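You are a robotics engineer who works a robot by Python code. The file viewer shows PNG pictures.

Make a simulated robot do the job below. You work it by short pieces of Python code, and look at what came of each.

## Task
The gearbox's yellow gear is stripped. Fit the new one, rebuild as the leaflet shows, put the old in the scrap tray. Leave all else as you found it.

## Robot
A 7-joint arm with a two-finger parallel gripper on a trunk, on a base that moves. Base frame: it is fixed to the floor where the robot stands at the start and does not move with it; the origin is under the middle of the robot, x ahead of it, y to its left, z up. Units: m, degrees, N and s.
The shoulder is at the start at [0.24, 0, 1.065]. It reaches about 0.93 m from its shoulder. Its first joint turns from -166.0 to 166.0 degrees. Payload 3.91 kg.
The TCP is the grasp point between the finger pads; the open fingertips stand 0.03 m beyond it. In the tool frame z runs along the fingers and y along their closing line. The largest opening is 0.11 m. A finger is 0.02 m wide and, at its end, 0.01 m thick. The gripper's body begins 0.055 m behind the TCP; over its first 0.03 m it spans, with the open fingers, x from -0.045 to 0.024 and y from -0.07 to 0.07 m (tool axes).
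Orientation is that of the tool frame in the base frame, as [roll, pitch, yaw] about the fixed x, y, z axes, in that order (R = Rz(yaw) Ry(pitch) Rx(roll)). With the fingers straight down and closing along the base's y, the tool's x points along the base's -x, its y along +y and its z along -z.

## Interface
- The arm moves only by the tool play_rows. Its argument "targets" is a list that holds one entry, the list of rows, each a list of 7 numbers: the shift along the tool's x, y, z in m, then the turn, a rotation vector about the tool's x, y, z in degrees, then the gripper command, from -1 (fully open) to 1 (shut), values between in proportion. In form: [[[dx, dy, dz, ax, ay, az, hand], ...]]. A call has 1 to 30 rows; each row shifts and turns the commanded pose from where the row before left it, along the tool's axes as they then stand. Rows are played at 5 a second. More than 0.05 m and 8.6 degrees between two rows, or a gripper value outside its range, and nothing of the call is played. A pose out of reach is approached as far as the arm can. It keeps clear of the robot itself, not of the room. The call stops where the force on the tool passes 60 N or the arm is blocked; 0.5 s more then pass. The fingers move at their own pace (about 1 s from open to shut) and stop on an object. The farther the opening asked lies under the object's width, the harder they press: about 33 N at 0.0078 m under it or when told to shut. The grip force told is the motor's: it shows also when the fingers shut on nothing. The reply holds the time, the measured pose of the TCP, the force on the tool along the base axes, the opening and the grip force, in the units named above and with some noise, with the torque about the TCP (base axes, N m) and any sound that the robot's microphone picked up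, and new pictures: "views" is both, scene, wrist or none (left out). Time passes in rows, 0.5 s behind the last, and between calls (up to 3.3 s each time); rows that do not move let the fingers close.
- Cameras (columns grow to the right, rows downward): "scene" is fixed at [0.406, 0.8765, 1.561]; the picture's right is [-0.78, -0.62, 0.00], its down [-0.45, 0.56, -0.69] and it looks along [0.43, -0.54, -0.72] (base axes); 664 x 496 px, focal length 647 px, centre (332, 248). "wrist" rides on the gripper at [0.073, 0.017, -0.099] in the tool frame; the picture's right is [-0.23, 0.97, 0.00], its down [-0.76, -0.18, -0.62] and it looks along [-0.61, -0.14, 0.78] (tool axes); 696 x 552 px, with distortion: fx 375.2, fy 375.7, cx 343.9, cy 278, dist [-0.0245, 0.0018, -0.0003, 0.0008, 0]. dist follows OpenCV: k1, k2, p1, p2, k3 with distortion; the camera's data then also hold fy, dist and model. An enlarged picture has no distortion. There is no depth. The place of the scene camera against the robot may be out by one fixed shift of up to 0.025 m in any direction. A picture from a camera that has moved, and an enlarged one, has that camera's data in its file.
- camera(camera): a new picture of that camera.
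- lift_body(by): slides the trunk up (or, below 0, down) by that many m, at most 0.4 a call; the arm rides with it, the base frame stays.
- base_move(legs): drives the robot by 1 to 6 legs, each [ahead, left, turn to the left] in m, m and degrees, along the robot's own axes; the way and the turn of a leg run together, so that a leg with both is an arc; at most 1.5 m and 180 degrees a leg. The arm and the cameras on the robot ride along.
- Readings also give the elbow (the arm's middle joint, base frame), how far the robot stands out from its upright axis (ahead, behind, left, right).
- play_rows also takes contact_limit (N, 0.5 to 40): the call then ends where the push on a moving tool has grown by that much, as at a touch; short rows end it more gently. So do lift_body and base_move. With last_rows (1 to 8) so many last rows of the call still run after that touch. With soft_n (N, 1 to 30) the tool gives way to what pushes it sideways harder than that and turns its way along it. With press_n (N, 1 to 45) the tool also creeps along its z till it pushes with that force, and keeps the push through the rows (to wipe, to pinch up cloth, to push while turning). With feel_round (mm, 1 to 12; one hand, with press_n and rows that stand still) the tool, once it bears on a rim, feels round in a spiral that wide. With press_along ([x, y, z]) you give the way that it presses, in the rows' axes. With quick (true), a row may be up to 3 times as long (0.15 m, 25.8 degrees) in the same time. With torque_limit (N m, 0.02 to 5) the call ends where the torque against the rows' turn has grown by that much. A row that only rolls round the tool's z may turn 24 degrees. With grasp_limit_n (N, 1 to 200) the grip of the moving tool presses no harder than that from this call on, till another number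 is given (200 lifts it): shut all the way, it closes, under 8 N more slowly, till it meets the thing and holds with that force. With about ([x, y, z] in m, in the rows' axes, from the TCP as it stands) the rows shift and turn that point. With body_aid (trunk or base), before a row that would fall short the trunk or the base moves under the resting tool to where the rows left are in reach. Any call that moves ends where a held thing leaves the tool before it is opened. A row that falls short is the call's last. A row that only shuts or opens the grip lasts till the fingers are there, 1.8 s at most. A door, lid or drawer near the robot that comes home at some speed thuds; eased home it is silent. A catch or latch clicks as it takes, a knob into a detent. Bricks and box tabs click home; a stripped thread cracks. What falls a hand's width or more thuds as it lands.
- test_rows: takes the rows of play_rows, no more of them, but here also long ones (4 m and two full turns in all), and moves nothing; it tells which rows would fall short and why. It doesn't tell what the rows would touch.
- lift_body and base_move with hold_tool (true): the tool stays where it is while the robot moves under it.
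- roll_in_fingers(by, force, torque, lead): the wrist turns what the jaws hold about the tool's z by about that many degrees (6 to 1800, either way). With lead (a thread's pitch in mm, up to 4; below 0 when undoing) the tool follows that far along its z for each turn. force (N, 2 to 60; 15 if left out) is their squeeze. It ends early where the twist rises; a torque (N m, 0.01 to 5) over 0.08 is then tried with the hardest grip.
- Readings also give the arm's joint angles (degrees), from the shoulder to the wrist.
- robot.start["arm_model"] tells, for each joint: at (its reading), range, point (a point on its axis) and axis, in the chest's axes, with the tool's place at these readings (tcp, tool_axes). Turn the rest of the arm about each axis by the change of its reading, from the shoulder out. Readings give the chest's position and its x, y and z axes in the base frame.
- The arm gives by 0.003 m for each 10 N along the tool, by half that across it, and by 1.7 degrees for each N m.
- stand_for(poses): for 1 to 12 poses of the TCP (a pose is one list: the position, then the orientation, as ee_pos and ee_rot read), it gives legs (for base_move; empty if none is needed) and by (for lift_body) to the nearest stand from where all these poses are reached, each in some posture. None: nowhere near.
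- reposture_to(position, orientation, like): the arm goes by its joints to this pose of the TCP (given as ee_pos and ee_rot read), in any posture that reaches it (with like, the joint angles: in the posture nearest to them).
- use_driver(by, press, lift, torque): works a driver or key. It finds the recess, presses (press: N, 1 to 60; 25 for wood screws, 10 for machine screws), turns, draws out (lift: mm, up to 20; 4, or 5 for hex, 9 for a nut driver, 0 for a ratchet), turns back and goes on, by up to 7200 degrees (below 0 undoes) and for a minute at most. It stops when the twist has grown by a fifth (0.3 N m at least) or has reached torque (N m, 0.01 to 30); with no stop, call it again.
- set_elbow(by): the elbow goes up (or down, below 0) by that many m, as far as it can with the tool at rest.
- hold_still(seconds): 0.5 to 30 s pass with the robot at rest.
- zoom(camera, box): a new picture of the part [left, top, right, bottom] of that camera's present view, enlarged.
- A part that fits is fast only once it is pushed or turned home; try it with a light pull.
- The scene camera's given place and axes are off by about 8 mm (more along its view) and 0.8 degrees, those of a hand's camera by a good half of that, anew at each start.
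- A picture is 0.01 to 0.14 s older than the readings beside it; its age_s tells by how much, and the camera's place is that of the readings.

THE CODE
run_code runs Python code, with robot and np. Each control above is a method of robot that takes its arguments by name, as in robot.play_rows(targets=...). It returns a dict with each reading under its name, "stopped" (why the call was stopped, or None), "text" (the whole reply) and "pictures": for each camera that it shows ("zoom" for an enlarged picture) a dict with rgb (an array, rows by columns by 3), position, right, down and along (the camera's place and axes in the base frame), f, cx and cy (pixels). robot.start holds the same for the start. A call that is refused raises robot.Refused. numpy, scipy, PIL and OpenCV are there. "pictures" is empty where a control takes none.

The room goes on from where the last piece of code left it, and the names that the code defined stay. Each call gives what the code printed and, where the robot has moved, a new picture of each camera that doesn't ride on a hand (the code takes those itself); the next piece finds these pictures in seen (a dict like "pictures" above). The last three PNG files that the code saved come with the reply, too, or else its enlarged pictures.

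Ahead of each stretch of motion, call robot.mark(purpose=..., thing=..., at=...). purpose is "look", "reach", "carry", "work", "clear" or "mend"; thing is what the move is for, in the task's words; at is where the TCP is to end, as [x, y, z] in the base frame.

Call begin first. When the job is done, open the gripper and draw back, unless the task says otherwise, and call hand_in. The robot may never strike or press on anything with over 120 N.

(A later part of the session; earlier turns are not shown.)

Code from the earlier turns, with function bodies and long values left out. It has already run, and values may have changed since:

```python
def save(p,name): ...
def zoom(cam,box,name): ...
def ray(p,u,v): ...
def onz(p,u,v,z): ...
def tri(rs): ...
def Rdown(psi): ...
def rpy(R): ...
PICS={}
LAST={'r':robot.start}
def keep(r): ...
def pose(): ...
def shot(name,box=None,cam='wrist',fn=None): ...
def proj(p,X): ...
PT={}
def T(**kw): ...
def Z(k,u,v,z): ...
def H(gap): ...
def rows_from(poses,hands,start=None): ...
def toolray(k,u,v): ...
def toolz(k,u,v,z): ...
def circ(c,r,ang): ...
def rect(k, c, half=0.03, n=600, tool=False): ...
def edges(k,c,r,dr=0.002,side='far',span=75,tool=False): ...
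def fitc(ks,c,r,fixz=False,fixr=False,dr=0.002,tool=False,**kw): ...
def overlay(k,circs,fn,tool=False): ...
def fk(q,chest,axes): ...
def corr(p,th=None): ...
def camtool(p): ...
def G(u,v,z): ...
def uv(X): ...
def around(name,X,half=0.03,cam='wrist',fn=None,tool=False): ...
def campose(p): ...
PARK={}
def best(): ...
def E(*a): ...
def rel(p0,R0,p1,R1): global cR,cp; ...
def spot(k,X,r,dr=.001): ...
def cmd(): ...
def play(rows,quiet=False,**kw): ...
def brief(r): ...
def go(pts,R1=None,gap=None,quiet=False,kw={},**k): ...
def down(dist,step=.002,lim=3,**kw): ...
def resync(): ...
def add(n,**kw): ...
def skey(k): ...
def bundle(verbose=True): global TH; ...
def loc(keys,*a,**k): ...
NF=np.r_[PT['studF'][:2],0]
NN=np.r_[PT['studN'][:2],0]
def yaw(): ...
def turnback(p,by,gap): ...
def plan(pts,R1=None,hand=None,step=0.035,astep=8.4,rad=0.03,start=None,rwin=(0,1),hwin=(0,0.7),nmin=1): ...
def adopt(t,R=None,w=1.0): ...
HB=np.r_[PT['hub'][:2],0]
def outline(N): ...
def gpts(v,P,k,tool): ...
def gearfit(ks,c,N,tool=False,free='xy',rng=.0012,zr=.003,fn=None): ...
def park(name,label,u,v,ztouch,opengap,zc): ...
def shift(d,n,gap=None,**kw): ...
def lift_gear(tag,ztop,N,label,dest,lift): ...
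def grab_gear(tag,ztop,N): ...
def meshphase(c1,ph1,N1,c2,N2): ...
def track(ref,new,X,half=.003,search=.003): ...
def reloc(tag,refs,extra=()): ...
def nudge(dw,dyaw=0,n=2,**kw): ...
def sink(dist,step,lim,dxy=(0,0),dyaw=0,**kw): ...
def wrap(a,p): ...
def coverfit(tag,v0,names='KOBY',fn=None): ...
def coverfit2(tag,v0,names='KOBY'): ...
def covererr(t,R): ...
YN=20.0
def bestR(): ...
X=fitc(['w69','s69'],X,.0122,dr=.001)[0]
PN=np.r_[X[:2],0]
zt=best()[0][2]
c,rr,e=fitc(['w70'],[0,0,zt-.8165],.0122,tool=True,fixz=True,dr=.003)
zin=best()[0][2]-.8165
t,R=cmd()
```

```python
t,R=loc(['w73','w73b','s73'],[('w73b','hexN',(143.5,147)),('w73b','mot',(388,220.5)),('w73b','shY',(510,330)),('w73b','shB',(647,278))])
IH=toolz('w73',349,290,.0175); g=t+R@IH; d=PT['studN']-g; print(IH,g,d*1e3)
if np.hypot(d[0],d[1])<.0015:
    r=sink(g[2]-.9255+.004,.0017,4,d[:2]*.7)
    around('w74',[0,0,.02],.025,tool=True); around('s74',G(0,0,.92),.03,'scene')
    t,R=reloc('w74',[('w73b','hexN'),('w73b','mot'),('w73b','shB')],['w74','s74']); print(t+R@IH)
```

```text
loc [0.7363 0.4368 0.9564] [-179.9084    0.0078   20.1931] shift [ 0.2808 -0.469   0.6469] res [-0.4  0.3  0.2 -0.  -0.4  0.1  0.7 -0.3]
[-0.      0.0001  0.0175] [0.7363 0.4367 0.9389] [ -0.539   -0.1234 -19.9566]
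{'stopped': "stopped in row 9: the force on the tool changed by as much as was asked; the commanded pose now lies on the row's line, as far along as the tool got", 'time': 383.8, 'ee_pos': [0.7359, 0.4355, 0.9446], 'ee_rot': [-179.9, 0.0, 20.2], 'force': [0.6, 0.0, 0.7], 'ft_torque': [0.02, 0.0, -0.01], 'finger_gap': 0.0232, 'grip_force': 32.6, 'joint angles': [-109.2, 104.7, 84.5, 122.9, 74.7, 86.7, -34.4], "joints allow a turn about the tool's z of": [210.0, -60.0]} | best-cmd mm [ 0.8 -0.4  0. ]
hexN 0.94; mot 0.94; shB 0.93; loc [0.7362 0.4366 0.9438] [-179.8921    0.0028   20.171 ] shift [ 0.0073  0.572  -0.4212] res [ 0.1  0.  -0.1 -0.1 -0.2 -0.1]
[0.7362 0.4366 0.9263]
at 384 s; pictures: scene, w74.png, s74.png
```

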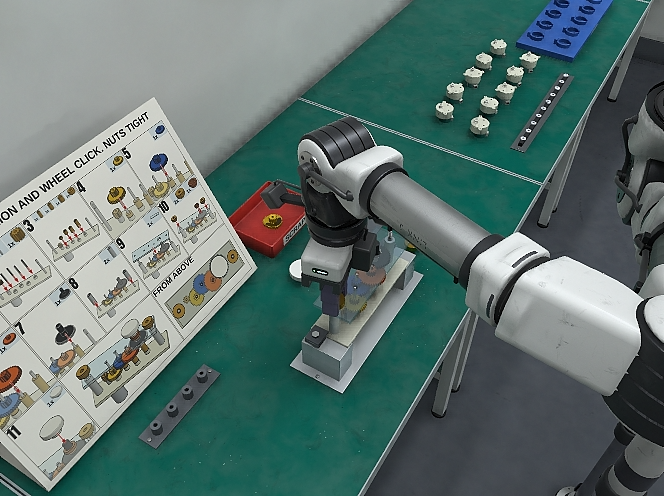

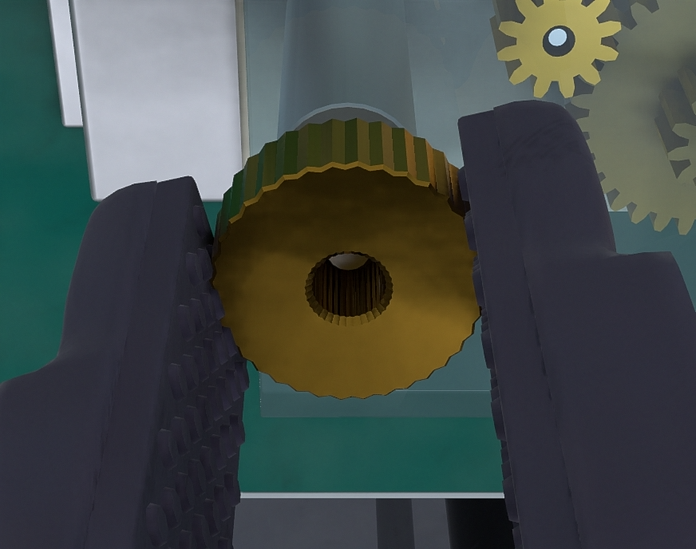

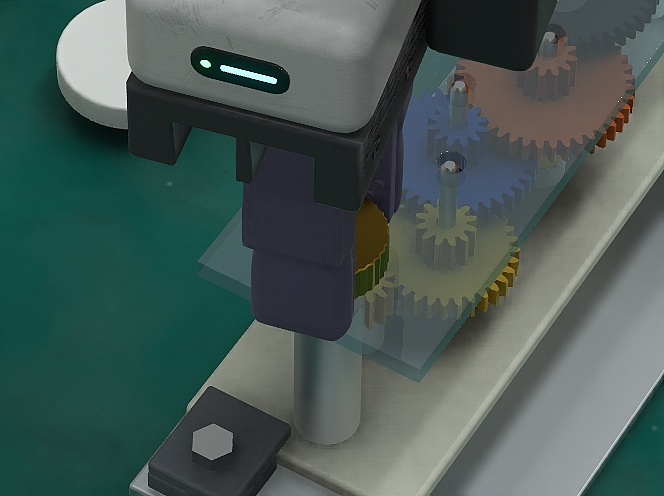

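```python
robot.mark(purpose='work',thing='near nut',at=list(NN+[0,0,.939]))
r=play([[0,0,0,0,0,17,1.0]]*10,press_n=4,torque_limit=0.25); resync()
around('w75',[0,0,.02],.025,tool=True); around('s75',G(0,0,.92),.03,'scene');
```

```text
{'stopped': None, 'time': 386.2, 'ee_pos': [0.7361, 0.4374, 0.9448], 'ee_rot': [-179.9, 0.1, -149.9], 'force': [1.7, -1.4, 3.1], 'ft_torque': [-0.08, -0.01, 0.02], 'finger_gap': 0.0232, 'grip_force': 32.8, 'joint angles': [-107.6, 92.1, 77.8, 123.0, 81.5, 98.8, 133.4], "joints allow a turn about the tool's z of": [40.0, -230.0]} | best-cmd mm [-0.1  0.6 -0.9]
at 386 s; pictures: scene, w75.png, s75.png
```

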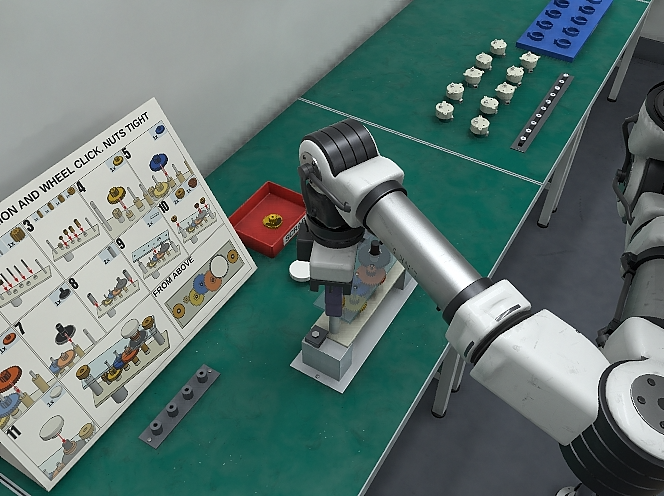

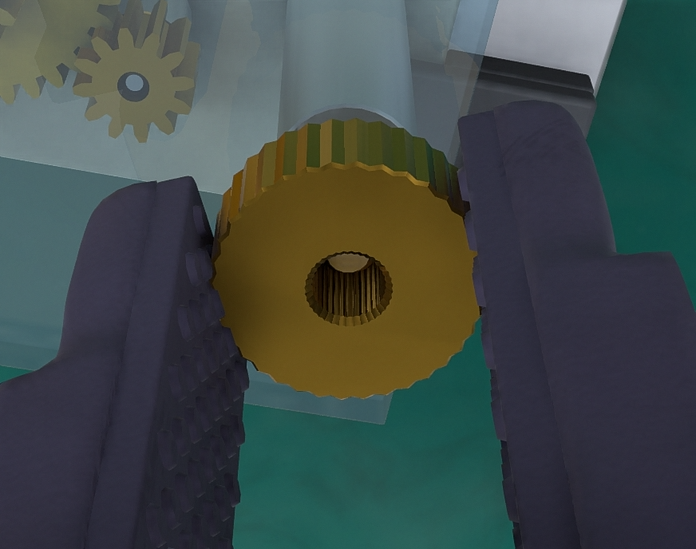

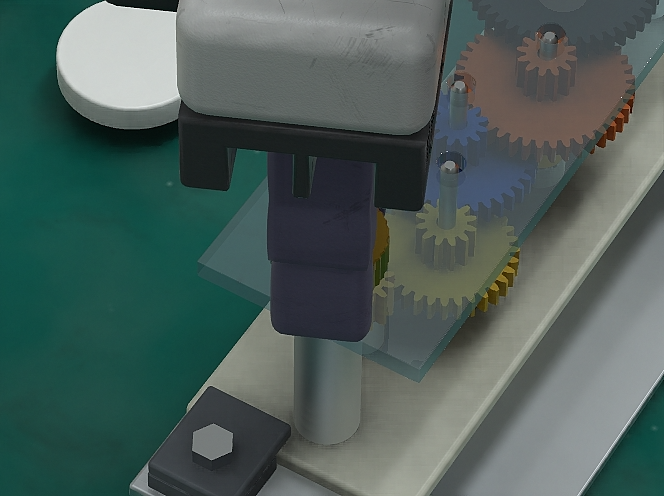

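```python
play([[0,0,0,0,0,0,H(.033)]]+[[0,0,0,0,0,-170/8,H(.033)]]*8)
r=keep(robot.roll_in_fingers(by=1800,force=15,torque=0.35,lead=1.0)); resync(); brief(r)
around('w76',PT['studN'],.025); around('s76',PT['studN'],.03,'scene');
```

```text
{'stopped': None, 'time': 389.0, 'ee_pos': [0.7356, 0.4381, 0.9436], 'ee_rot': [-179.9, 0.0, 20.0], 'force': [-0.7, 1.4, -0.2], 'ft_torque': [0.03, 0.0, 0.01], 'finger_gap': 0.0333, 'grip_force': 0.0, 'joint angles': [-109.4, 105.0, 84.8, 123.0, 74.8, 86.3, -34.1], "joints allow a turn about the tool's z of": [210.0, -60.0]} | best-cmd mm [ 0.2  0.3 -0.3]
{'stopped': 'the twist at the wrist rose to the torque asked for', 'time': 452.2, 'ee_pos': [0.7355, 0.4377, 0.9382], 'ee_rot': [-179.9, 0.1, -12.5], 'force': [-0.1, 0.0, -0.5], 'mean force': [0.24, -0.31, 0.07], 'ft_torque': [-0.04, -0.01, 0.0], 'finger_gap': 0.0372, 'grip_force': 0.1, 'joint angles': [-103.9, 79.0, 70.9, 123.1, 89.1, 112.0, -5.3], 'fingers rolled': 1301.0, 'strokes': 10} | best-cmd mm [0. 0. 0.]
at 452 s; pictures: scene, w76.png, s76.png
```

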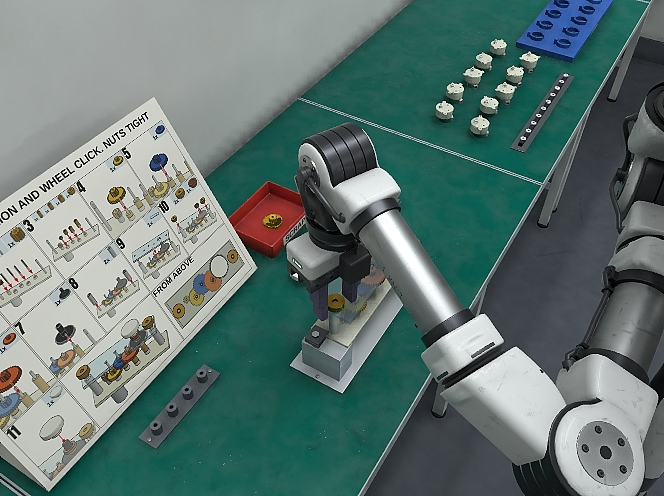

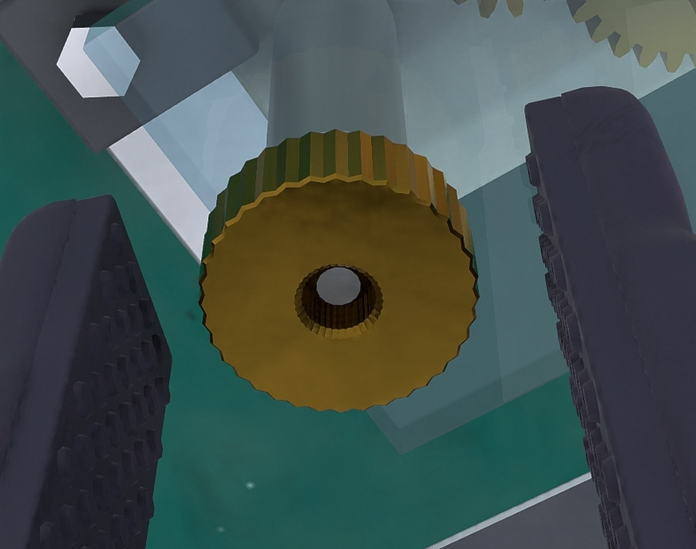

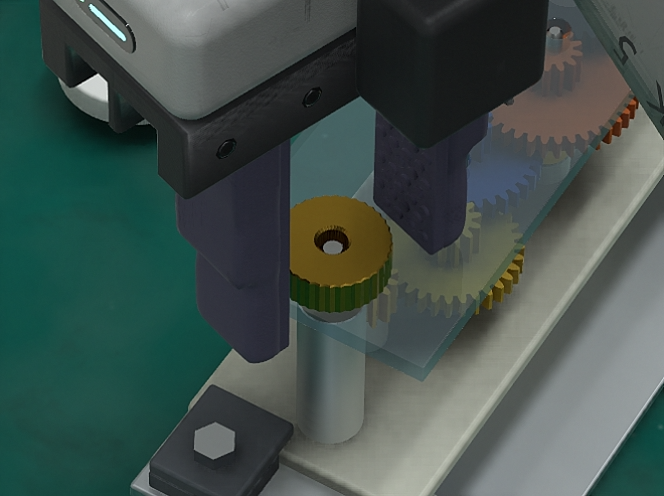

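```python
print(LAST['r']['elbow'],LAST['r']['chest position'])
X=np.r_[NN[:2],.9213]
print(fitc(['s17'],X,.0122,fixz=True,dr=.001,span=45),fitc(['s76'],X,.0122,fixz=True,dr=.001,span=45))
```

```text
[0.4091, 0.5054, 1.0101] [0.359, 0.1511, 1.0659]
(array([0.7359, 0.4368, 0.9213]), 0.01274, 0.073) (array([0.7359, 0.4366, 0.9213]), 0.01264, 0.092)
at 452 s; pictures: none, as the robot has not moved
```

```python
robot.mark(purpose='clear',thing='near nut',at=list(NN+[0,0,.975]))
t,R=cmd(); go([np.r_[t[:2],.978]],R1=Rdown(yaw()-20),gap=.038,step=.02,quiet=True)
p=PICS['wpark_nutF']; PF=np.r_[((p['tcp0'] if 'tcp0' in p else p['tcp'])+campose(p)[0])[:2]/2,0]+p['R']@[-.0008,-.0002,0]; PF[2]=0; print(PF)
robot.mark(purpose='reach',thing='far nut',at=list(PF+[0,0,.831]))
r=keep(robot.set_elbow(by=0.16)); brief(r); print(r['elbow'])
if r['elbow'][2]>1.12:
    go([PF+[0,0,.98],PF+[0,0,.848]],rad=0.035,rwin=(0,.7)); print(LAST['r']['elbow'])
    around('w77',[0,0,.035],.03,tool=True); zt=best()[0][2]
    c,rr,e=fitc(['w77'],[0,0,zt-.8150],.0122,tool=True,fixz=True,dr=.004); print(c,rr,e)
```

```text
[0.7664 0.1945 0.    ]
{'stopped': None, 'time': 454.4, 'ee_pos': [0.7351, 0.4359, 0.9762], 'ee_rot': [180.0, 0.0, -32.4], 'force': [0.1, -0.6, 0.1], 'ft_torque': [0.03, 0.01, 0.01], 'finger_gap': 0.0372, 'grip_force': 0.1, 'joint angles': [-110.2, 110.0, 82.1, 121.4, 68.8, 86.1, 20.3], 'out of reach, approached as far as the arm can': 'row 1'} | best-cmd mm [ 0.2 -1.8 -2.1]
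[0.3775, 0.4783, 1.1922]
{'stopped': None, 'time': 457.8, 'ee_pos': [0.7679, 0.1915, 0.8478], 'ee_rot': [179.9, 0.2, -82.7], 'force': [0.3, -0.8, 0.6], 'ft_torque': [-0.01, 0.04, -0.03], 'finger_gap': 0.0372, 'grip_force': 0.0, 'joint angles': [-76.6, 101.7, 97.2, 140.1, 87.8, 76.7, 19.9], "joints allow a turn about the tool's z of": [150.0, -190.0]} | best-cmd mm [ 1.4 -3.6 -0.7]
[0.5764, 0.4878, 1.1372]
[-0.0014  0.0003  0.0323] 0.01231 0.086
at 458 s; pictures: scene, w77.png
```

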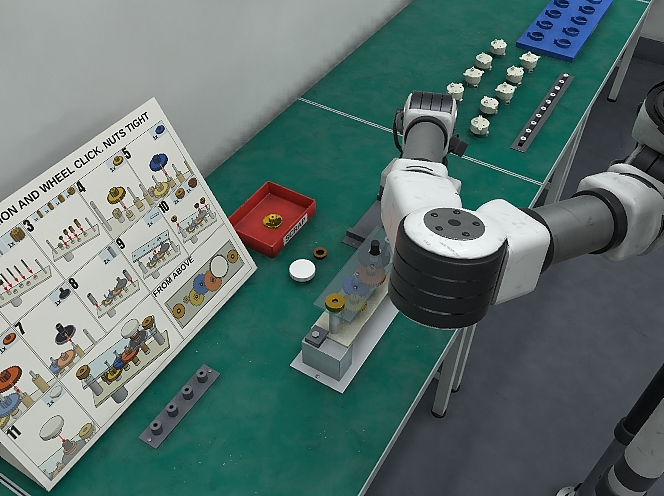

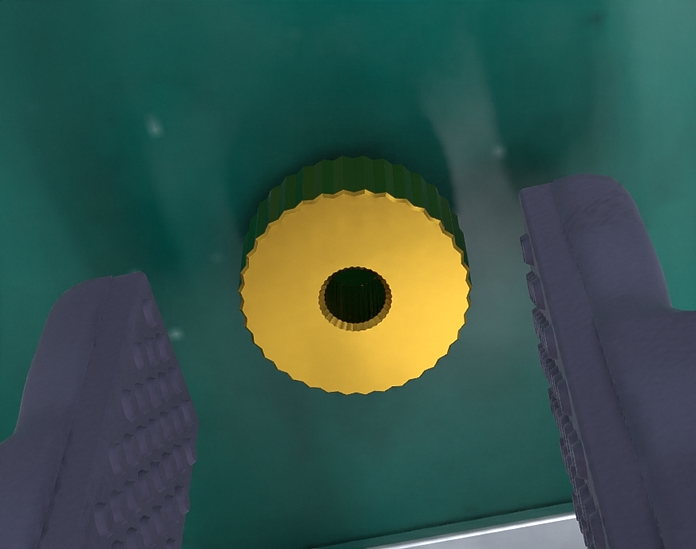

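```python
shift([-.0012,.0002,.016],3,.032,quiet=True)
around('w78',[0,0,.02],.025,tool=True,fn=False); zt=best()[0][2]
c,rr,e=fitc(['w78'],[0,0,zt-.8150],.0122,tool=True,fixz=True,dr=.003); print(c,rr,e)
pre=[[c[0]*.7,c[1]*.7,0,0,0,0,H(.029)]] if np.hypot(c[0],c[1])>.0007 else []
r=play(pre+[[0,0,0,0,0,0,1.0]],grasp_limit_n=200); assert .021<r['finger_gap']<.026
adopt(best()[0],bestR(),.8); zin=best()[0][2]-.815
robot.mark(purpose='carry',thing='far nut',at=list(NF+[0,0,.943]))
t,R=cmd(); YF=-55.0
rows=[[0,0,-d,0,0,0,1.0] for d in (.002,.004)]
rows+=plan([np.r_[t[:2],0.974],NF+[0,0,.974],NF+[0,0,.957]],R1=Rdown(YF),rad=0.025,step=.025,start=(t+R@[0,0,-.006],R),rwin=(.2,.85))
play(rows)
around('w79',[0,0,.02],.025,tool=True); around('w79b',G(.15,0,.9),.06); around('s79',G(.152,0,.925),.03,'scene')
print(zin,proj(corr(PICS['w79b']),np.array([PT[n] for n in ('hexF','hub','shO','shB','plateFR')])))
```

```text
[ 0.     -0.      0.0166] 0.01236 0.077
{'stopped': None, 'time': 459.6, 'ee_pos': [0.7667, 0.1943, 0.8322], 'ee_rot': [179.8, 0.1, -82.7], 'force': [-0.3, 0.1, 0.2], 'mean force': [0.01, -0.22, -0.12], 'ft_torque': [0.01, -0.04, 0.01], 'finger_gap': 0.0237, 'grip_force': 33.4, 'joint angles': [-76.3, 100.7, 100.0, 140.0, 90.6, 75.7, 19.6], "joints allow a turn about the tool's z of": [150.0, -190.0]} | best-cmd mm [ 0.7 -1.8 -0.7]
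{'stopped': None, 'time': 463.1, 'ee_pos': [0.7556, 0.286, 0.9568], 'ee_rot': [179.7, 0.1, -55.3], 'force': [-0.4, -0.5, -0.4], 'ft_torque': [0.0, 0.01, -0.03], 'finger_gap': 0.0237, 'grip_force': 33.2, 'joint angles': [-95.0, 103.4, 77.5, 135.1, 71.6, 89.2, 13.6], "joints allow a turn about the tool's z of": [160.0, -60.0]} | best-cmd mm [ 1.3  0.8 -0.5]
0.016315474437993194 [[310.8616 101.8591]
 [288.1974 462.098 ]
 [307.9857 499.7036]
 [254.0471 554.1888]
 [526.2917   7.6762]]
at 463 s; pictures: scene, w79.png, w79b.png, s79.png
```

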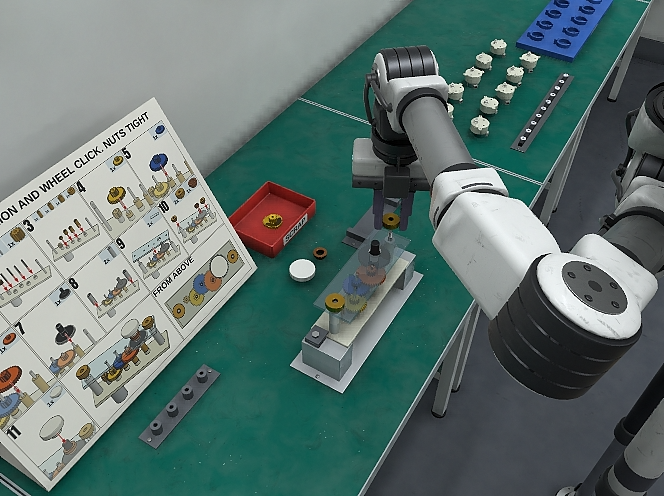

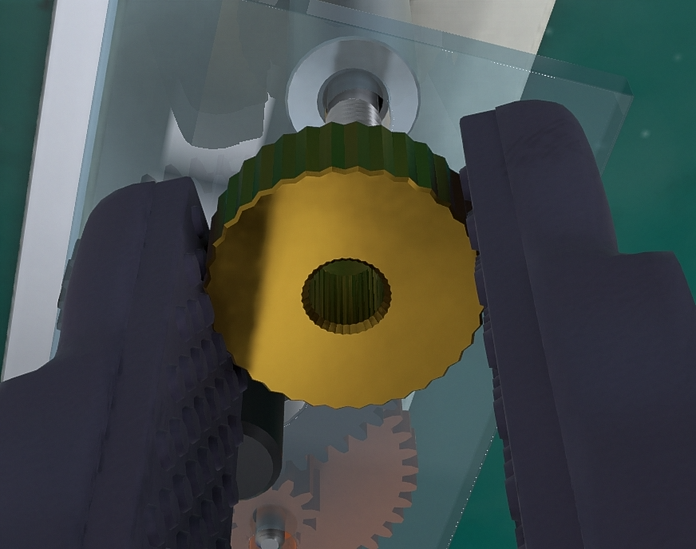

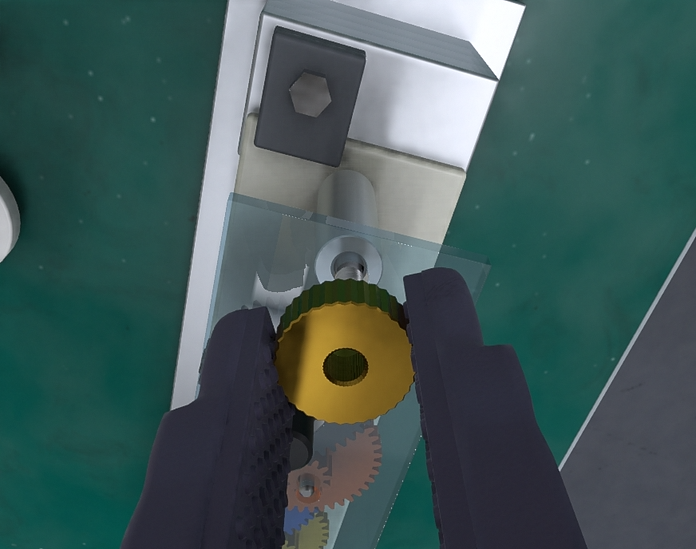

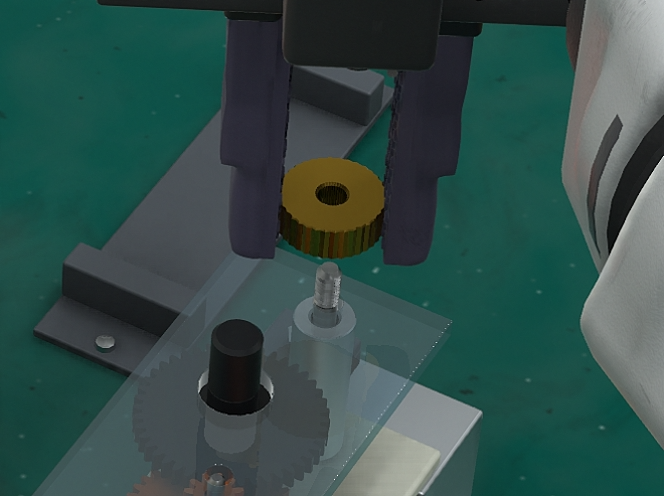

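```python
t,R=loc(['w79','w79b','s79'],[('w79b','hexF',(310,94.5)),('w79b','shO',(307,492)),('w79','shO',(269.5,544))])
g,e=T(w79=(346.5,297),s79=(332,193)); IH=R.T@(g-t); d=PT['studF']-g; print(IH,e,g,d*1e3)
if np.hypot(d[0],d[1])<.0025:
    nudge([d[0]*.8,d[1]*.8,-.006],0,quiet=True)
    around('s80',G(.152,0,.925),.03,'scene',fn=False)
    t,R=reloc('w80',[('w79b','hexF'),('w79b',np.r_[NF[:2],.904])],['s80']); g=t+R@IH; d=PT['studF']-g; print(g,d*1e3)
    if np.hypot(d[0],d[1])<.0012:
        r=sink(g[2]-.9255+.003,.0017,4,d[:2]*.6)
        around('w81',[0,0,.02],.025,tool=True); around('s81',G(.152,0,.92),.03,'scene')
        t,R=reloc('w81',[('w79b','hexF')],['w81','s81']); print(t+R@IH)
```

```text
loc [0.7548 0.2872 0.9579] [179.7359   0.0868 -55.3657] shift [-0.6134  0.6463  1.3912] res [-0.5 -0.3  0.1  1.1  0.6 -0.1]
[0.0007 0.     0.0152] [0.04 0.04] [0.7551 0.2865 0.9427] [ -1.016   -0.7563 -23.7933]
hexF 0.82; pt 0.43; loc [0.754  0.2871 0.9545] [179.8229   0.0378 -55.4828] shift [-0.5643  0.1726  2.6713] res [ 2.6 -4.3 -2.6  5.4]
[0.7544 0.2865 0.9393] [ -0.2912  -0.685  -20.4479]
{'stopped': "stopped in row 8: the force on the tool changed by as much as was asked; the commanded pose now lies on the row's line, as far along as the tool got", 'time': 465.9, 'ee_pos': [0.7534, 0.2862, 0.9411], 'ee_rot': [179.8, 0.1, -55.4], 'force': [-0.6, 0.6, -0.2], 'ft_torque': [0.02, -0.02, 0.01], 'finger_gap': 0.0237, 'grip_force': 32.8, 'joint angles': [-94.9, 102.6, 79.8, 136.0, 73.9, 88.0, 13.1], "joints allow a turn about the tool's z of": [160.0, -70.0]} | best-cmd mm [0.4 1.  0. ]
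hexF 0.8; loc [0.7539 0.2864 0.9415] [179.8025   0.0713 -55.3519] shift [0.4213 0.6486 0.141 ] res [-0.2  0.2]
[0.7543 0.2858 0.9263]
at 466 s; pictures: scene, w81.png, s81.png
```

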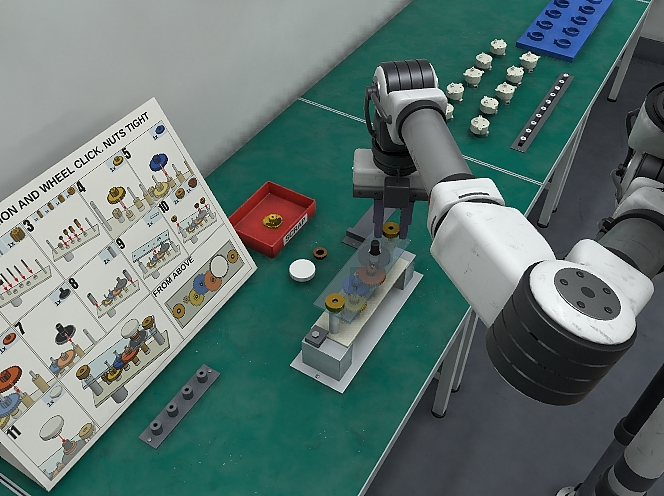

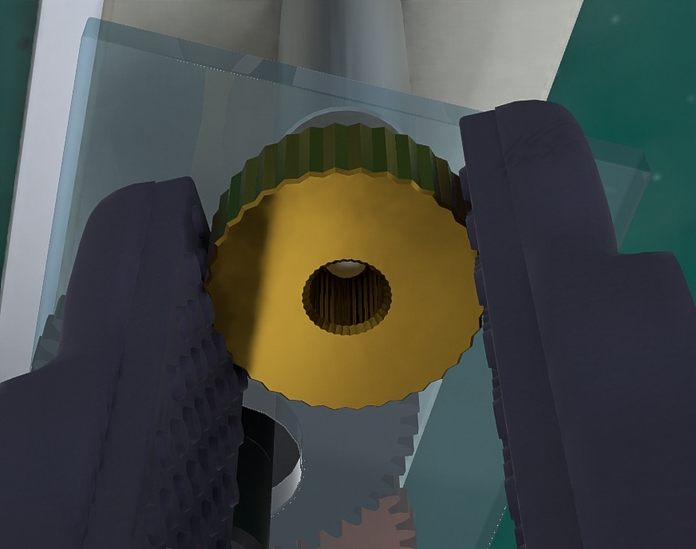

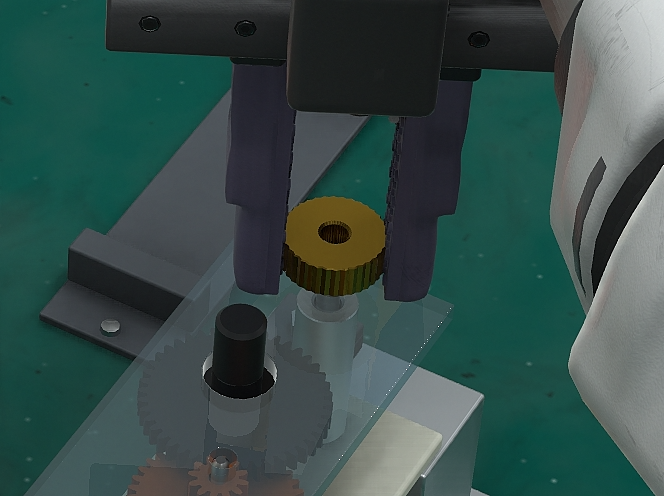

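```python
robot.mark(purpose='work',thing='far nut',at=list(NF+[0,0,.938]))
r=play([[0,0,0,0,0,110/7,1.0]]*7,press_n=4,torque_limit=0.25); resync()
if not r['stopped']:
    r=play([[0,0,0,0,0,0,H(.032)],[0,0,-.002,0,0,-6,H(.032)]]+[[0,0,0,0,0,-20,H(.032)]]*7)
if not r['stopped']:
    r=keep(robot.roll_in_fingers(by=1800,force=15,torque=0.35,lead=1.0)); resync(); brief(r); print(r['elbow'])
around('w82',PT['studF'],.025); around('s82',PT['studF'],.03,'scene');
```

```text
{'stopped': None, 'time': 467.9, 'ee_pos': [0.7547, 0.2858, 0.9418], 'ee_rot': [179.9, 0.3, -164.9], 'force': [3.2, 0.5, 3.3], 'ft_torque': [-0.02, 0.01, 0.0], 'finger_gap': 0.0236, 'grip_force': 32.6, 'joint angles': [-92.5, 91.6, 75.6, 136.2, 78.6, 98.6, 119.8], "joints allow a turn about the tool's z of": [50.0, -190.0]} | best-cmd mm [ 1.8  1.3 -0.1]
{'stopped': None, 'time': 470.4, 'ee_pos': [0.7542, 0.2875, 0.9415], 'ee_rot': [179.9, 0.1, -19.0], 'force': [0.2, 0.7, 0.7], 'ft_torque': [-0.01, 0.03, -0.03], 'finger_gap': 0.0313, 'grip_force': 0.1, 'joint angles': [-96.0, 108.9, 82.0, 136.0, 71.0, 81.9, -21.3], "joints allow a turn about the tool's z of": [200.0, -30.0]} | best-cmd mm [-0.8  0.5 -1.8]
{'stopped': 'the twist at the wrist rose to the torque asked for', 'time': 540.2, 'ee_pos': [0.7553, 0.2858, 0.9381], 'ee_rot': [-179.9, -0.7, -75.0], 'force': [-0.2, -0.5, -0.1], 'mean force': [0.09, -0.13, 0.02], 'ft_torque': [-0.01, 0.01, 0.02], 'finger_gap': 0.0384, 'grip_force': 0.1, 'joint angles': [-94.0, 96.1, 77.9, 136.2, 76.7, 93.3, 31.3], 'fingers rolled': 1375.0, 'strokes': 11} | best-cmd mm [0. 0. 0.]
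[0.4694, 0.5115, 1.1108]
at 540 s; pictures: scene, w82.png, s82.png
```

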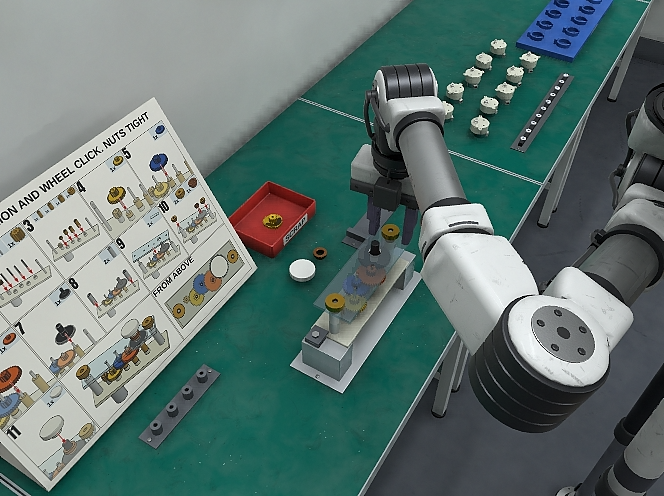

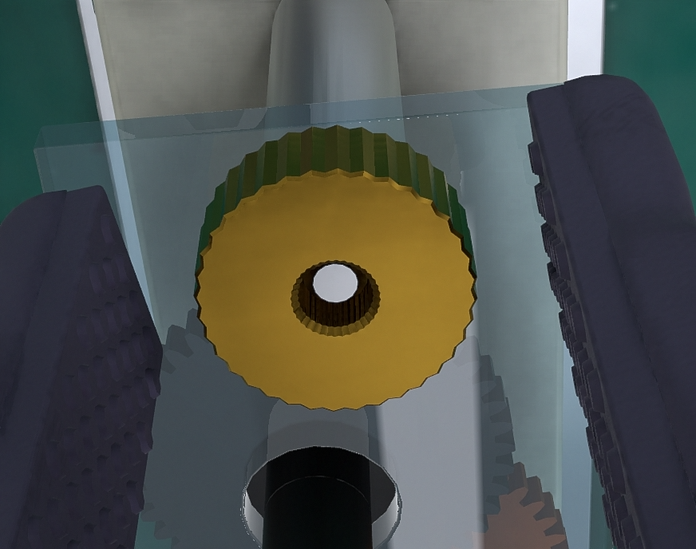

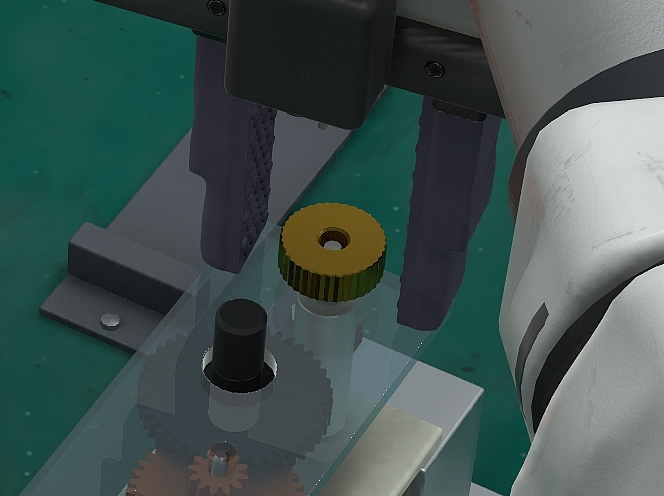

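```python
around('spb',np.r_[PARK['bush'][:2],.811],.03,'scene',fn=False); cb_,rr,e=fitc(['spb'],np.r_[PARK['bush'][:2],.811],.011,fixz=True,dr=.003,span=85); print(cb_,rr,e,PARK['bush'])
around('spw',np.r_[PARK['wheel'][:2],.817],.03,'scene',fn=False); cw_,rr,e=fitc(['spw'],np.r_[PARK['wheel'][:2],.8175],.02,fixz=True,dr=.003); print(cw_,rr,e,PARK['wheel'])
PB=np.r_[((cb_+PARK['bush'])/2)[:2],0]
robot.mark(purpose='clear',thing='far nut',at=list(NF+[0,0,.97]))
robot.mark(purpose='reach',thing='brown bush',at=list(PB+[0,0,.834]))
t,R=cmd()
go([np.r_[t[:2],0.976],PB+[0,0,.976],PB+[0,0,.848]],gap=.035,rad=0.025,rwin=(.15,.8)); print(LAST['r']['elbow'])
around('w83',[0,0,.035],.025,tool=True); around('s83',PB+[0,0,.815],.03,'scene'); zt=best()[0][2]
c,rr,e=fitc(['w83'],[0,0,zt-.811],.011,tool=True,fixz=True,dr=.003,span=80); print(c,rr,e)
print(fitc(['wpark_bush'],[0,0,.0238],.011,tool=True,fixz=True,span=80))
```

```text
[0.875  0.2985 0.811 ] 0.00755 0.419 [0.8716 0.3021 0.8348]
[0.8669 0.3496 0.8175] 0.01987 0.039 [0.8654 0.352  0.8341]
{'stopped': None, 'time': 542.9, 'ee_pos': [0.8722, 0.3005, 0.8497], 'ee_rot': [179.9, 0.0, -82.9], 'force': [0.0, -0.6, -0.1], 'ft_torque': [-0.02, -0.01, 0.0], 'finger_gap': 0.0356, 'grip_force': 0.1, 'joint angles': [-78.1, 91.3, 92.4, 116.2, 89.9, 87.4, 44.5], "joints allow a turn about the tool's z of": [120.0, -210.0]} | best-cmd mm [-1.   0.4  0.6]
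[0.5691, 0.4982, 1.0739]
[-0.0009  0.0007  0.0376] 0.01072 0.024
(array([-0.0004, -0.0002,  0.0238]), 0.01078, 0.016)
at 543 s; pictures: scene, w83.png, s83.png
```

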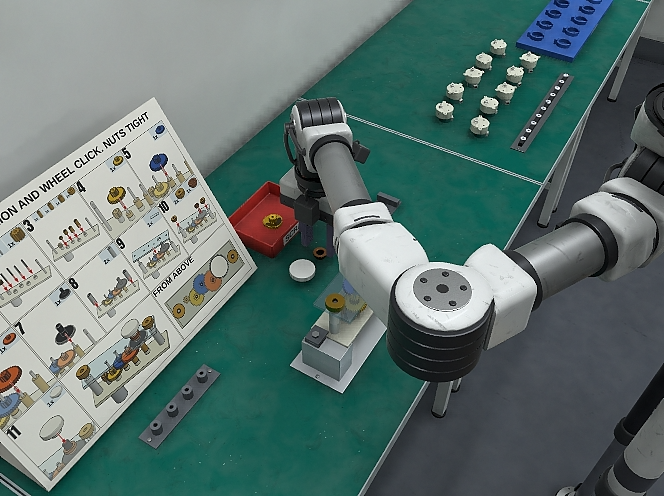

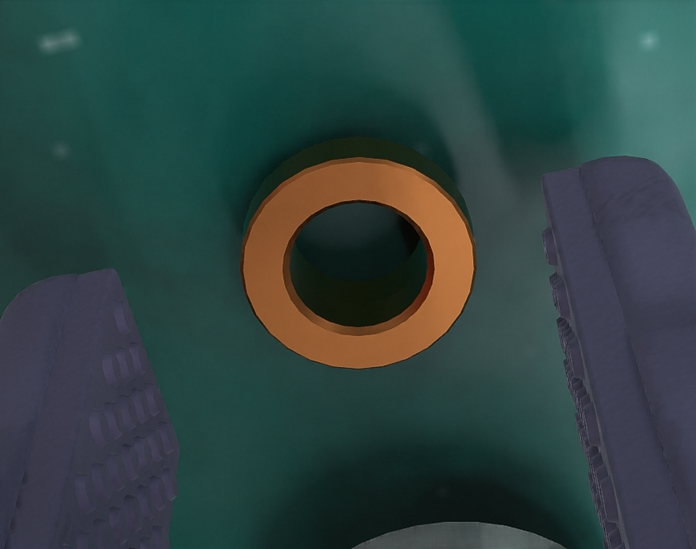

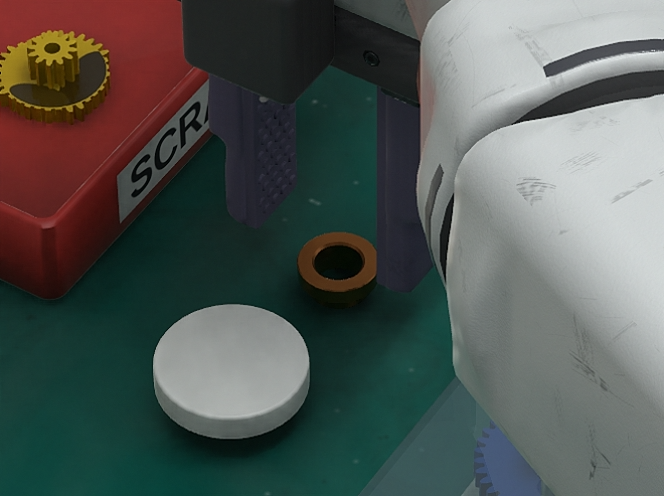

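```python
shift([-.001,.0005,.0148],3,.030,quiet=True)
around('w84',[0,0,.024],.025,tool=True,fn=False)
c,rr,e=fitc(['w84'],[0,0,.0235],.01078,tool=True,fixz=True,dr=.002,span=80); c,rr,e=fitc(['w84'],c,.01078,tool=True,fixr=True,dr=.0008,span=80); print(c,rr,e)
assert e<.06
d=np.array([c[0]*.7,c[1]*.7,c[2]-.0232]); pre=[list(d)+[0,0,0,H(.027)]] if np.linalg.norm(d)>.0005 else []
r=play(pre+[[0,0,0,0,0,0,1.0]],grasp_limit_n=15); assert .019<r['finger_gap']<.023
around('w85',[0,0,.024],.025,tool=True)
robot.mark(purpose='carry',thing='brown bush',at=list(HB+[0,0,.936]))
t,R=cmd(); go([t+[0,0,.012]],R1=R,step=.005)
around('w86',[0,0,.024],.025,tool=True)
for k in ('w11','w85','w86'): print(fitc([k],[0,0,.0238],.01078,tool=True,fixz=True,span=60))
```

```text
[-0.0002  0.      0.0234] 0.01078 0.015
{'stopped': None, 'time': 544.9, 'ee_pos': [0.8728, 0.302, 0.8331], 'ee_rot': [179.9, 0.0, -82.9], 'force': [0.6, -0.2, 0.5], 'mean force': [-0.13, -0.2, -0.1], 'ft_torque': [0.02, -0.04, -0.01], 'finger_gap': 0.0215, 'grip_force': 12.3, 'joint angles': [-78.2, 90.4, 94.1, 116.2, 91.4, 86.3, 44.6], "joints allow a turn about the tool's z of": [120.0, -220.0]} | best-cmd mm [-0.6  0.6  0.6]
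{'stopped': None, 'time': 546.0, 'ee_pos': [0.8736, 0.3006, 0.8463], 'ee_rot': [179.9, 0.0, -82.9], 'force': [0.4, -0.4, -0.9], 'ft_torque': [0.03, 0.0, 0.02], 'finger_gap': 0.0215, 'grip_force': 12.2, 'joint angles': [-78.1, 91.2, 92.8, 116.1, 90.1, 87.0, 44.6], "joints allow a turn about the tool's z of": [120.0, -220.0]} | best-cmd mm [ 0.2 -0.5  1.2]
(array([-0.0004, -0.0002,  0.0238]), 0.01077, 0.021)
(array([-0.0008, -0.0003,  0.0238]), 0.01078, 0.016)
(array([-0.0009, -0.0003,  0.0238]), 0.01074, 0.032)
at 546 s; pictures: scene, w85.png, w86.png
```

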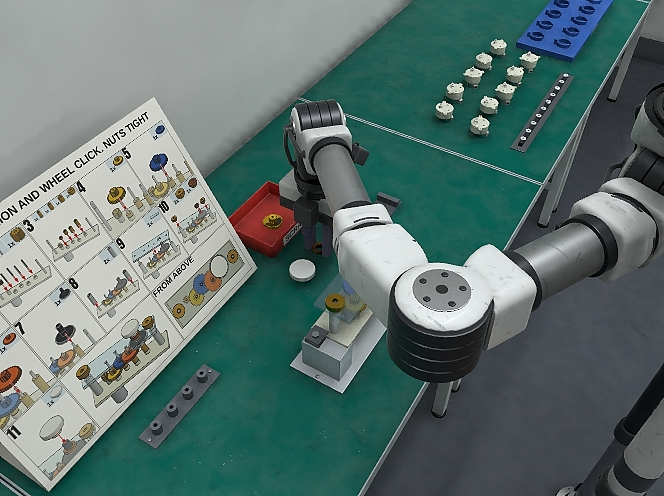

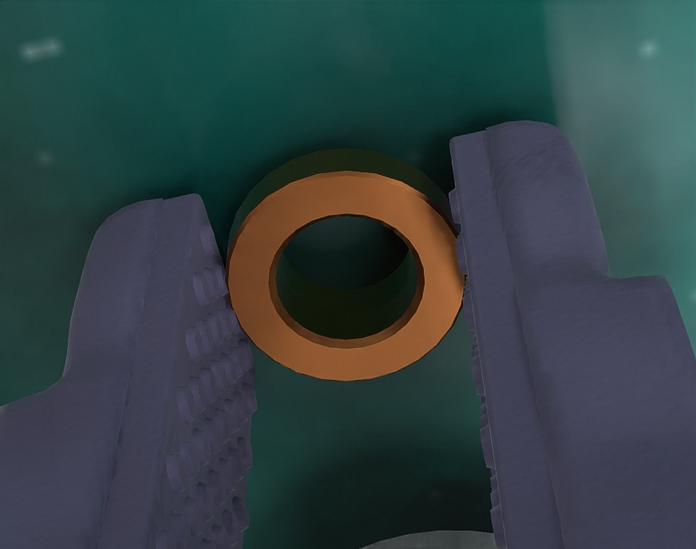

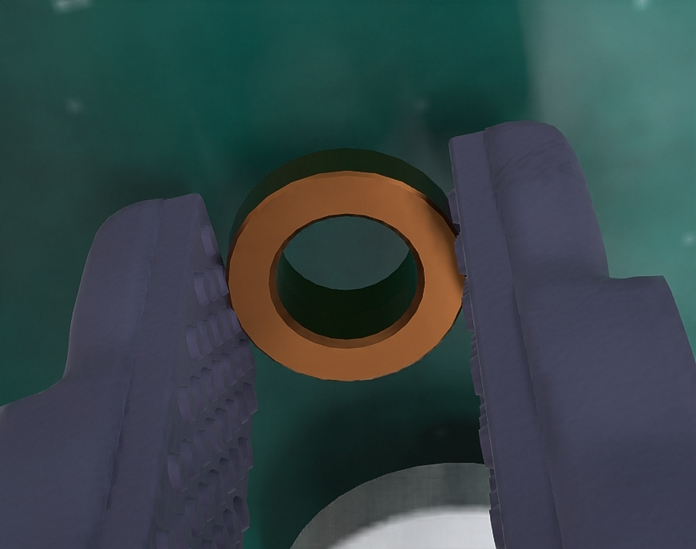

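```python
adopt(best()[0],bestR(),.6); t,R=cmd()
go([np.r_[t[:2],0.98],HB+[0,-.0007,.98],HB+[0,-.0007,.965]],rad=0.025,step=.025)
around('w87',[0,0,.03],.03,tool=True); around('w87b',PT['studF'],.035); around('s87',HB+[0,0,.925],.03,'scene');
```

```text
{'stopped': None, 'time': 549.6, 'ee_pos': [0.756, 0.3228, 0.9654], 'ee_rot': [179.9, 0.1, -83.1], 'force': [0.2, 0.6, 0.2], 'ft_torque': [-0.04, 0.0, -0.02], 'finger_gap': 0.021, 'grip_force': 15.8, 'joint angles': [-97.1, 96.9, 74.1, 131.7, 74.1, 97.1, 46.3], "joints allow a turn about the tool's z of": [130.0, -120.0]} | best-cmd mm [1.4 0.8 0.2]
at 550 s; pictures: scene, w87.png, w87b.png, s87.png
```

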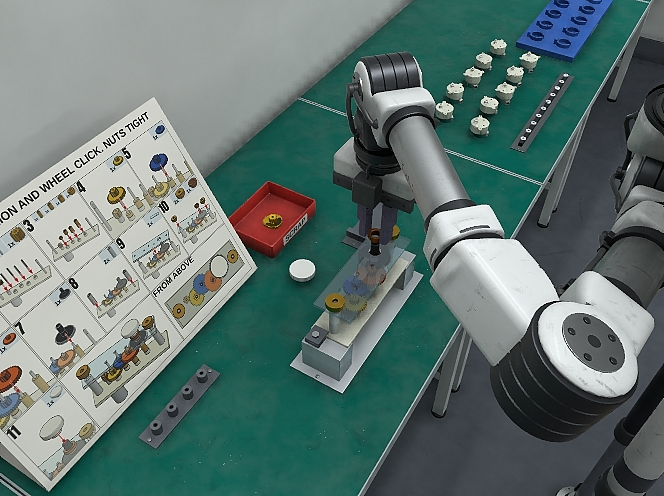

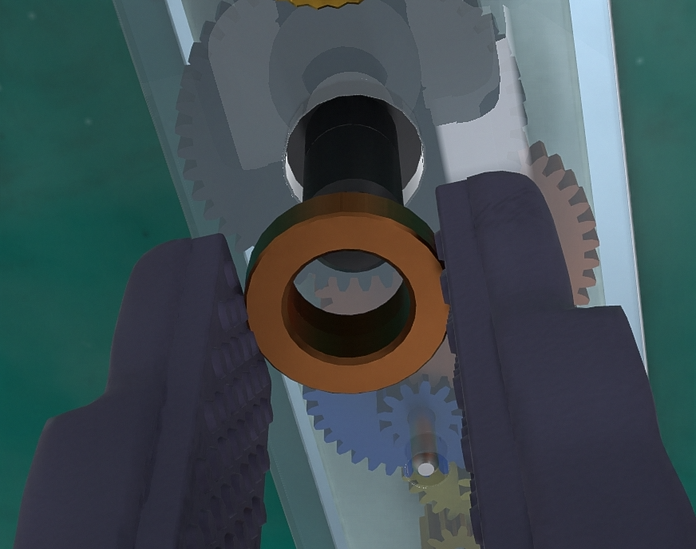

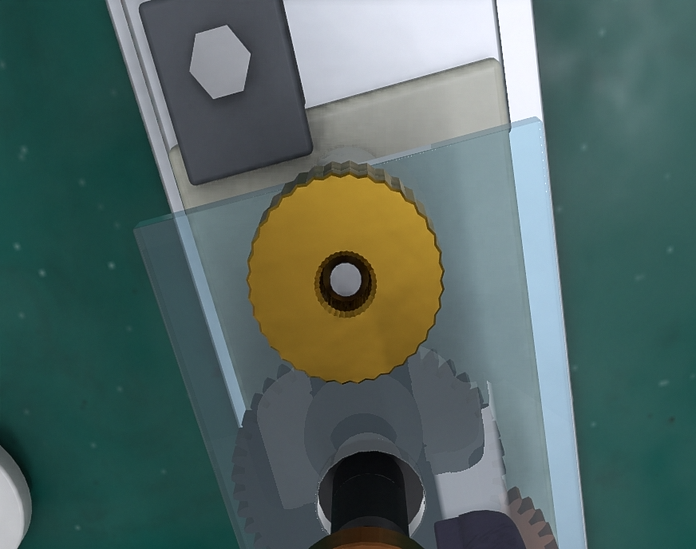

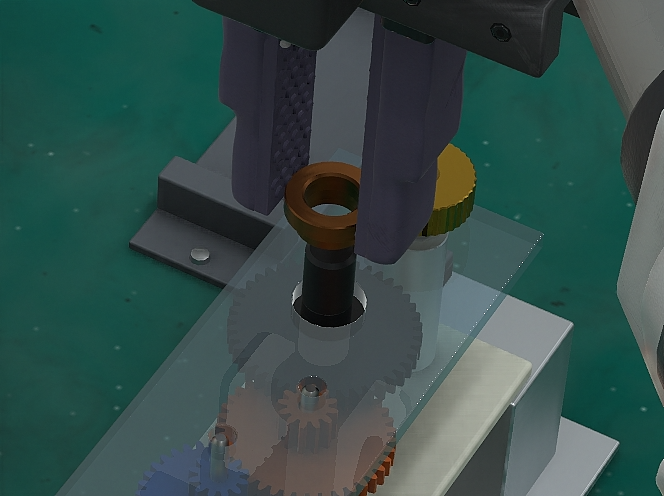

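```python
t,R=loc(['w87','w87b','s87'],[('w87b','hexF',(219.5,62)),('w87b','studF',(345.5,279.5)),('w87','shB',(426,469))],[('s87',-1,1,(355,252)),('s87',-1,-1,(268,214))],.021)
g,e=T(w87=(348,309),s87=(331,195)); IH=R.T@(g-t); print(g,e,IH)
hc,hr,e=fitc(['w87'],HB+[0,0,.9078],.0087,fixz=True,side='near',span=75,dr=.001); print('hole',hc,hr,e,(hc-PT['shK'])*1e3)
overlay('w87',[(hc,hr),(g,.0108),(PT['hub'],.005),(PT['hub']-[0,0,.001],.006)],'o1.png'); overlay('s87',[(hc,hr),(g,.0108)],'o2.png')
print(proj(corr(PICS['w87b']),PT['covFR']))
```

```text
loc [0.7555 0.3229 0.9648] [179.9786   0.0622 -83.0938] shift [-0.4175 -0.0652 -0.4152] res [-0.9  1.2 -0.2 -0.5  1.1 -0.8 -0.1  0.  -0.8  0.2]
[0.7556 0.323  0.9417] [0.07 0.07] [-0.0001 -0.0002  0.0231]
hole [0.7545 0.3221 0.9078] 0.00863 0.029 [-0.1242 -0.6407  0.7754]
[[536.5388 122.3209]]
at 550 s; pictures: o1.png, o2.png
```

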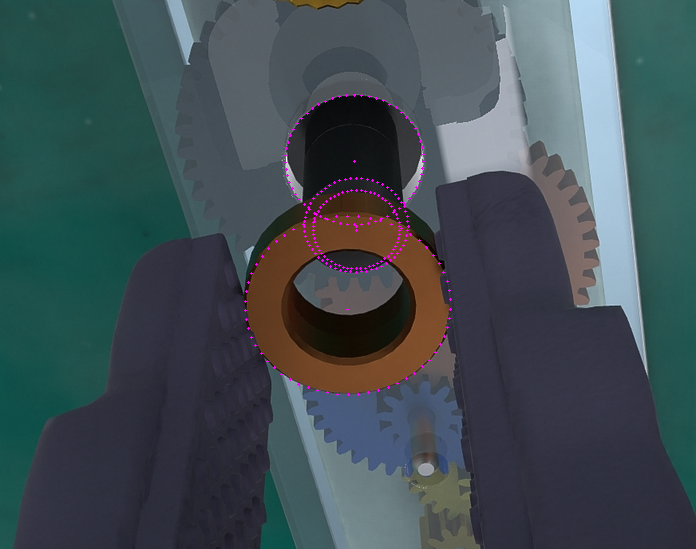

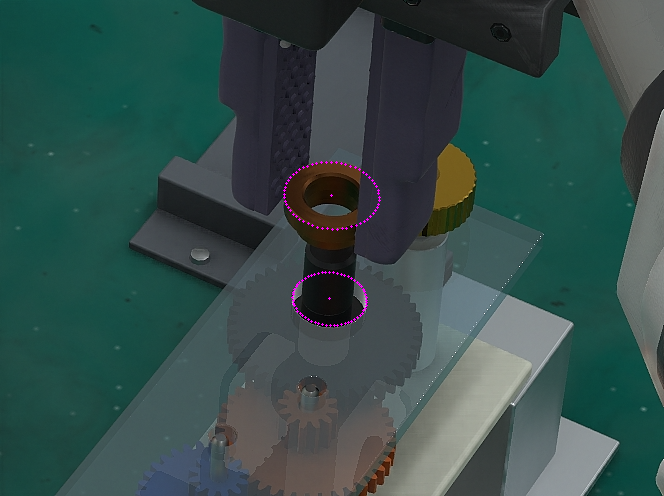

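```python
TB=np.array([.7545,.3224,0]); d=TB-g
nudge([d[0]*.8,d[1]*.8,-.005],0,quiet=True)
t,R=reloc('w88',[('w87b','hexF'),('w87b','studF'),('w87','shB')]); g=t+R@IH; d=TB-g; print(g,d[:2]*1e3)
if np.hypot(d[0],d[1])<.001:
    r=sink(g[2]-.9122+.003,.0017,3,d[:2]*.6)
    around('w89',[0,0,.024],.025,tool=True); around('s89',HB+[0,0,.915],.03,'scene')
    t,R=reloc('w89',[('w8b','studF'),('w8','hub'),('w24b','shB')],['w89','s89']); print(t+R@IH)
```

```text
hexF 0.96; studF 0.94; shB 0.79; loc [0.7539 0.3229 0.9598] [179.9016   0.0319 -83.403 ] shift [0.1413 0.2379 0.3351] res [ 0.3 -0.2  0.5  0.  -1.   0.4]
[0.754  0.323  0.9367] [ 0.5137 -0.595 ]
{'stopped': "stopped in row 17: the force on the tool changed by as much as was asked; the commanded pose now lies on the row's line, as far along as the tool got", 'time': 554.5, 'ee_pos': [0.7549, 0.3209, 0.9357], 'ee_rot': [179.9, 0.1, -83.4], 'force': [0.6, 1.3, 0.3], 'ft_torque': [-0.01, 0.01, 0.01], 'finger_gap': 0.021, 'grip_force': 15.4, 'joint angles': [-97.4, 95.0, 78.2, 133.3, 78.3, 95.1, 46.1], "joints allow a turn about the tool's z of": [120.0, -160.0]} | best-cmd mm [ 0.2 -0.2  0. ]
studF 0.92; hub 0.75; shB 0.36; loc [0.7543 0.3216 0.9363] [179.9466   0.0712 -83.3901] shift [0.2173 0.492  0.4769] res [-0.2 -0.1  0.2  0.4]
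[0.7544 0.3217 0.9132]
at 554 s; pictures: scene, w89.png, s89.png
```

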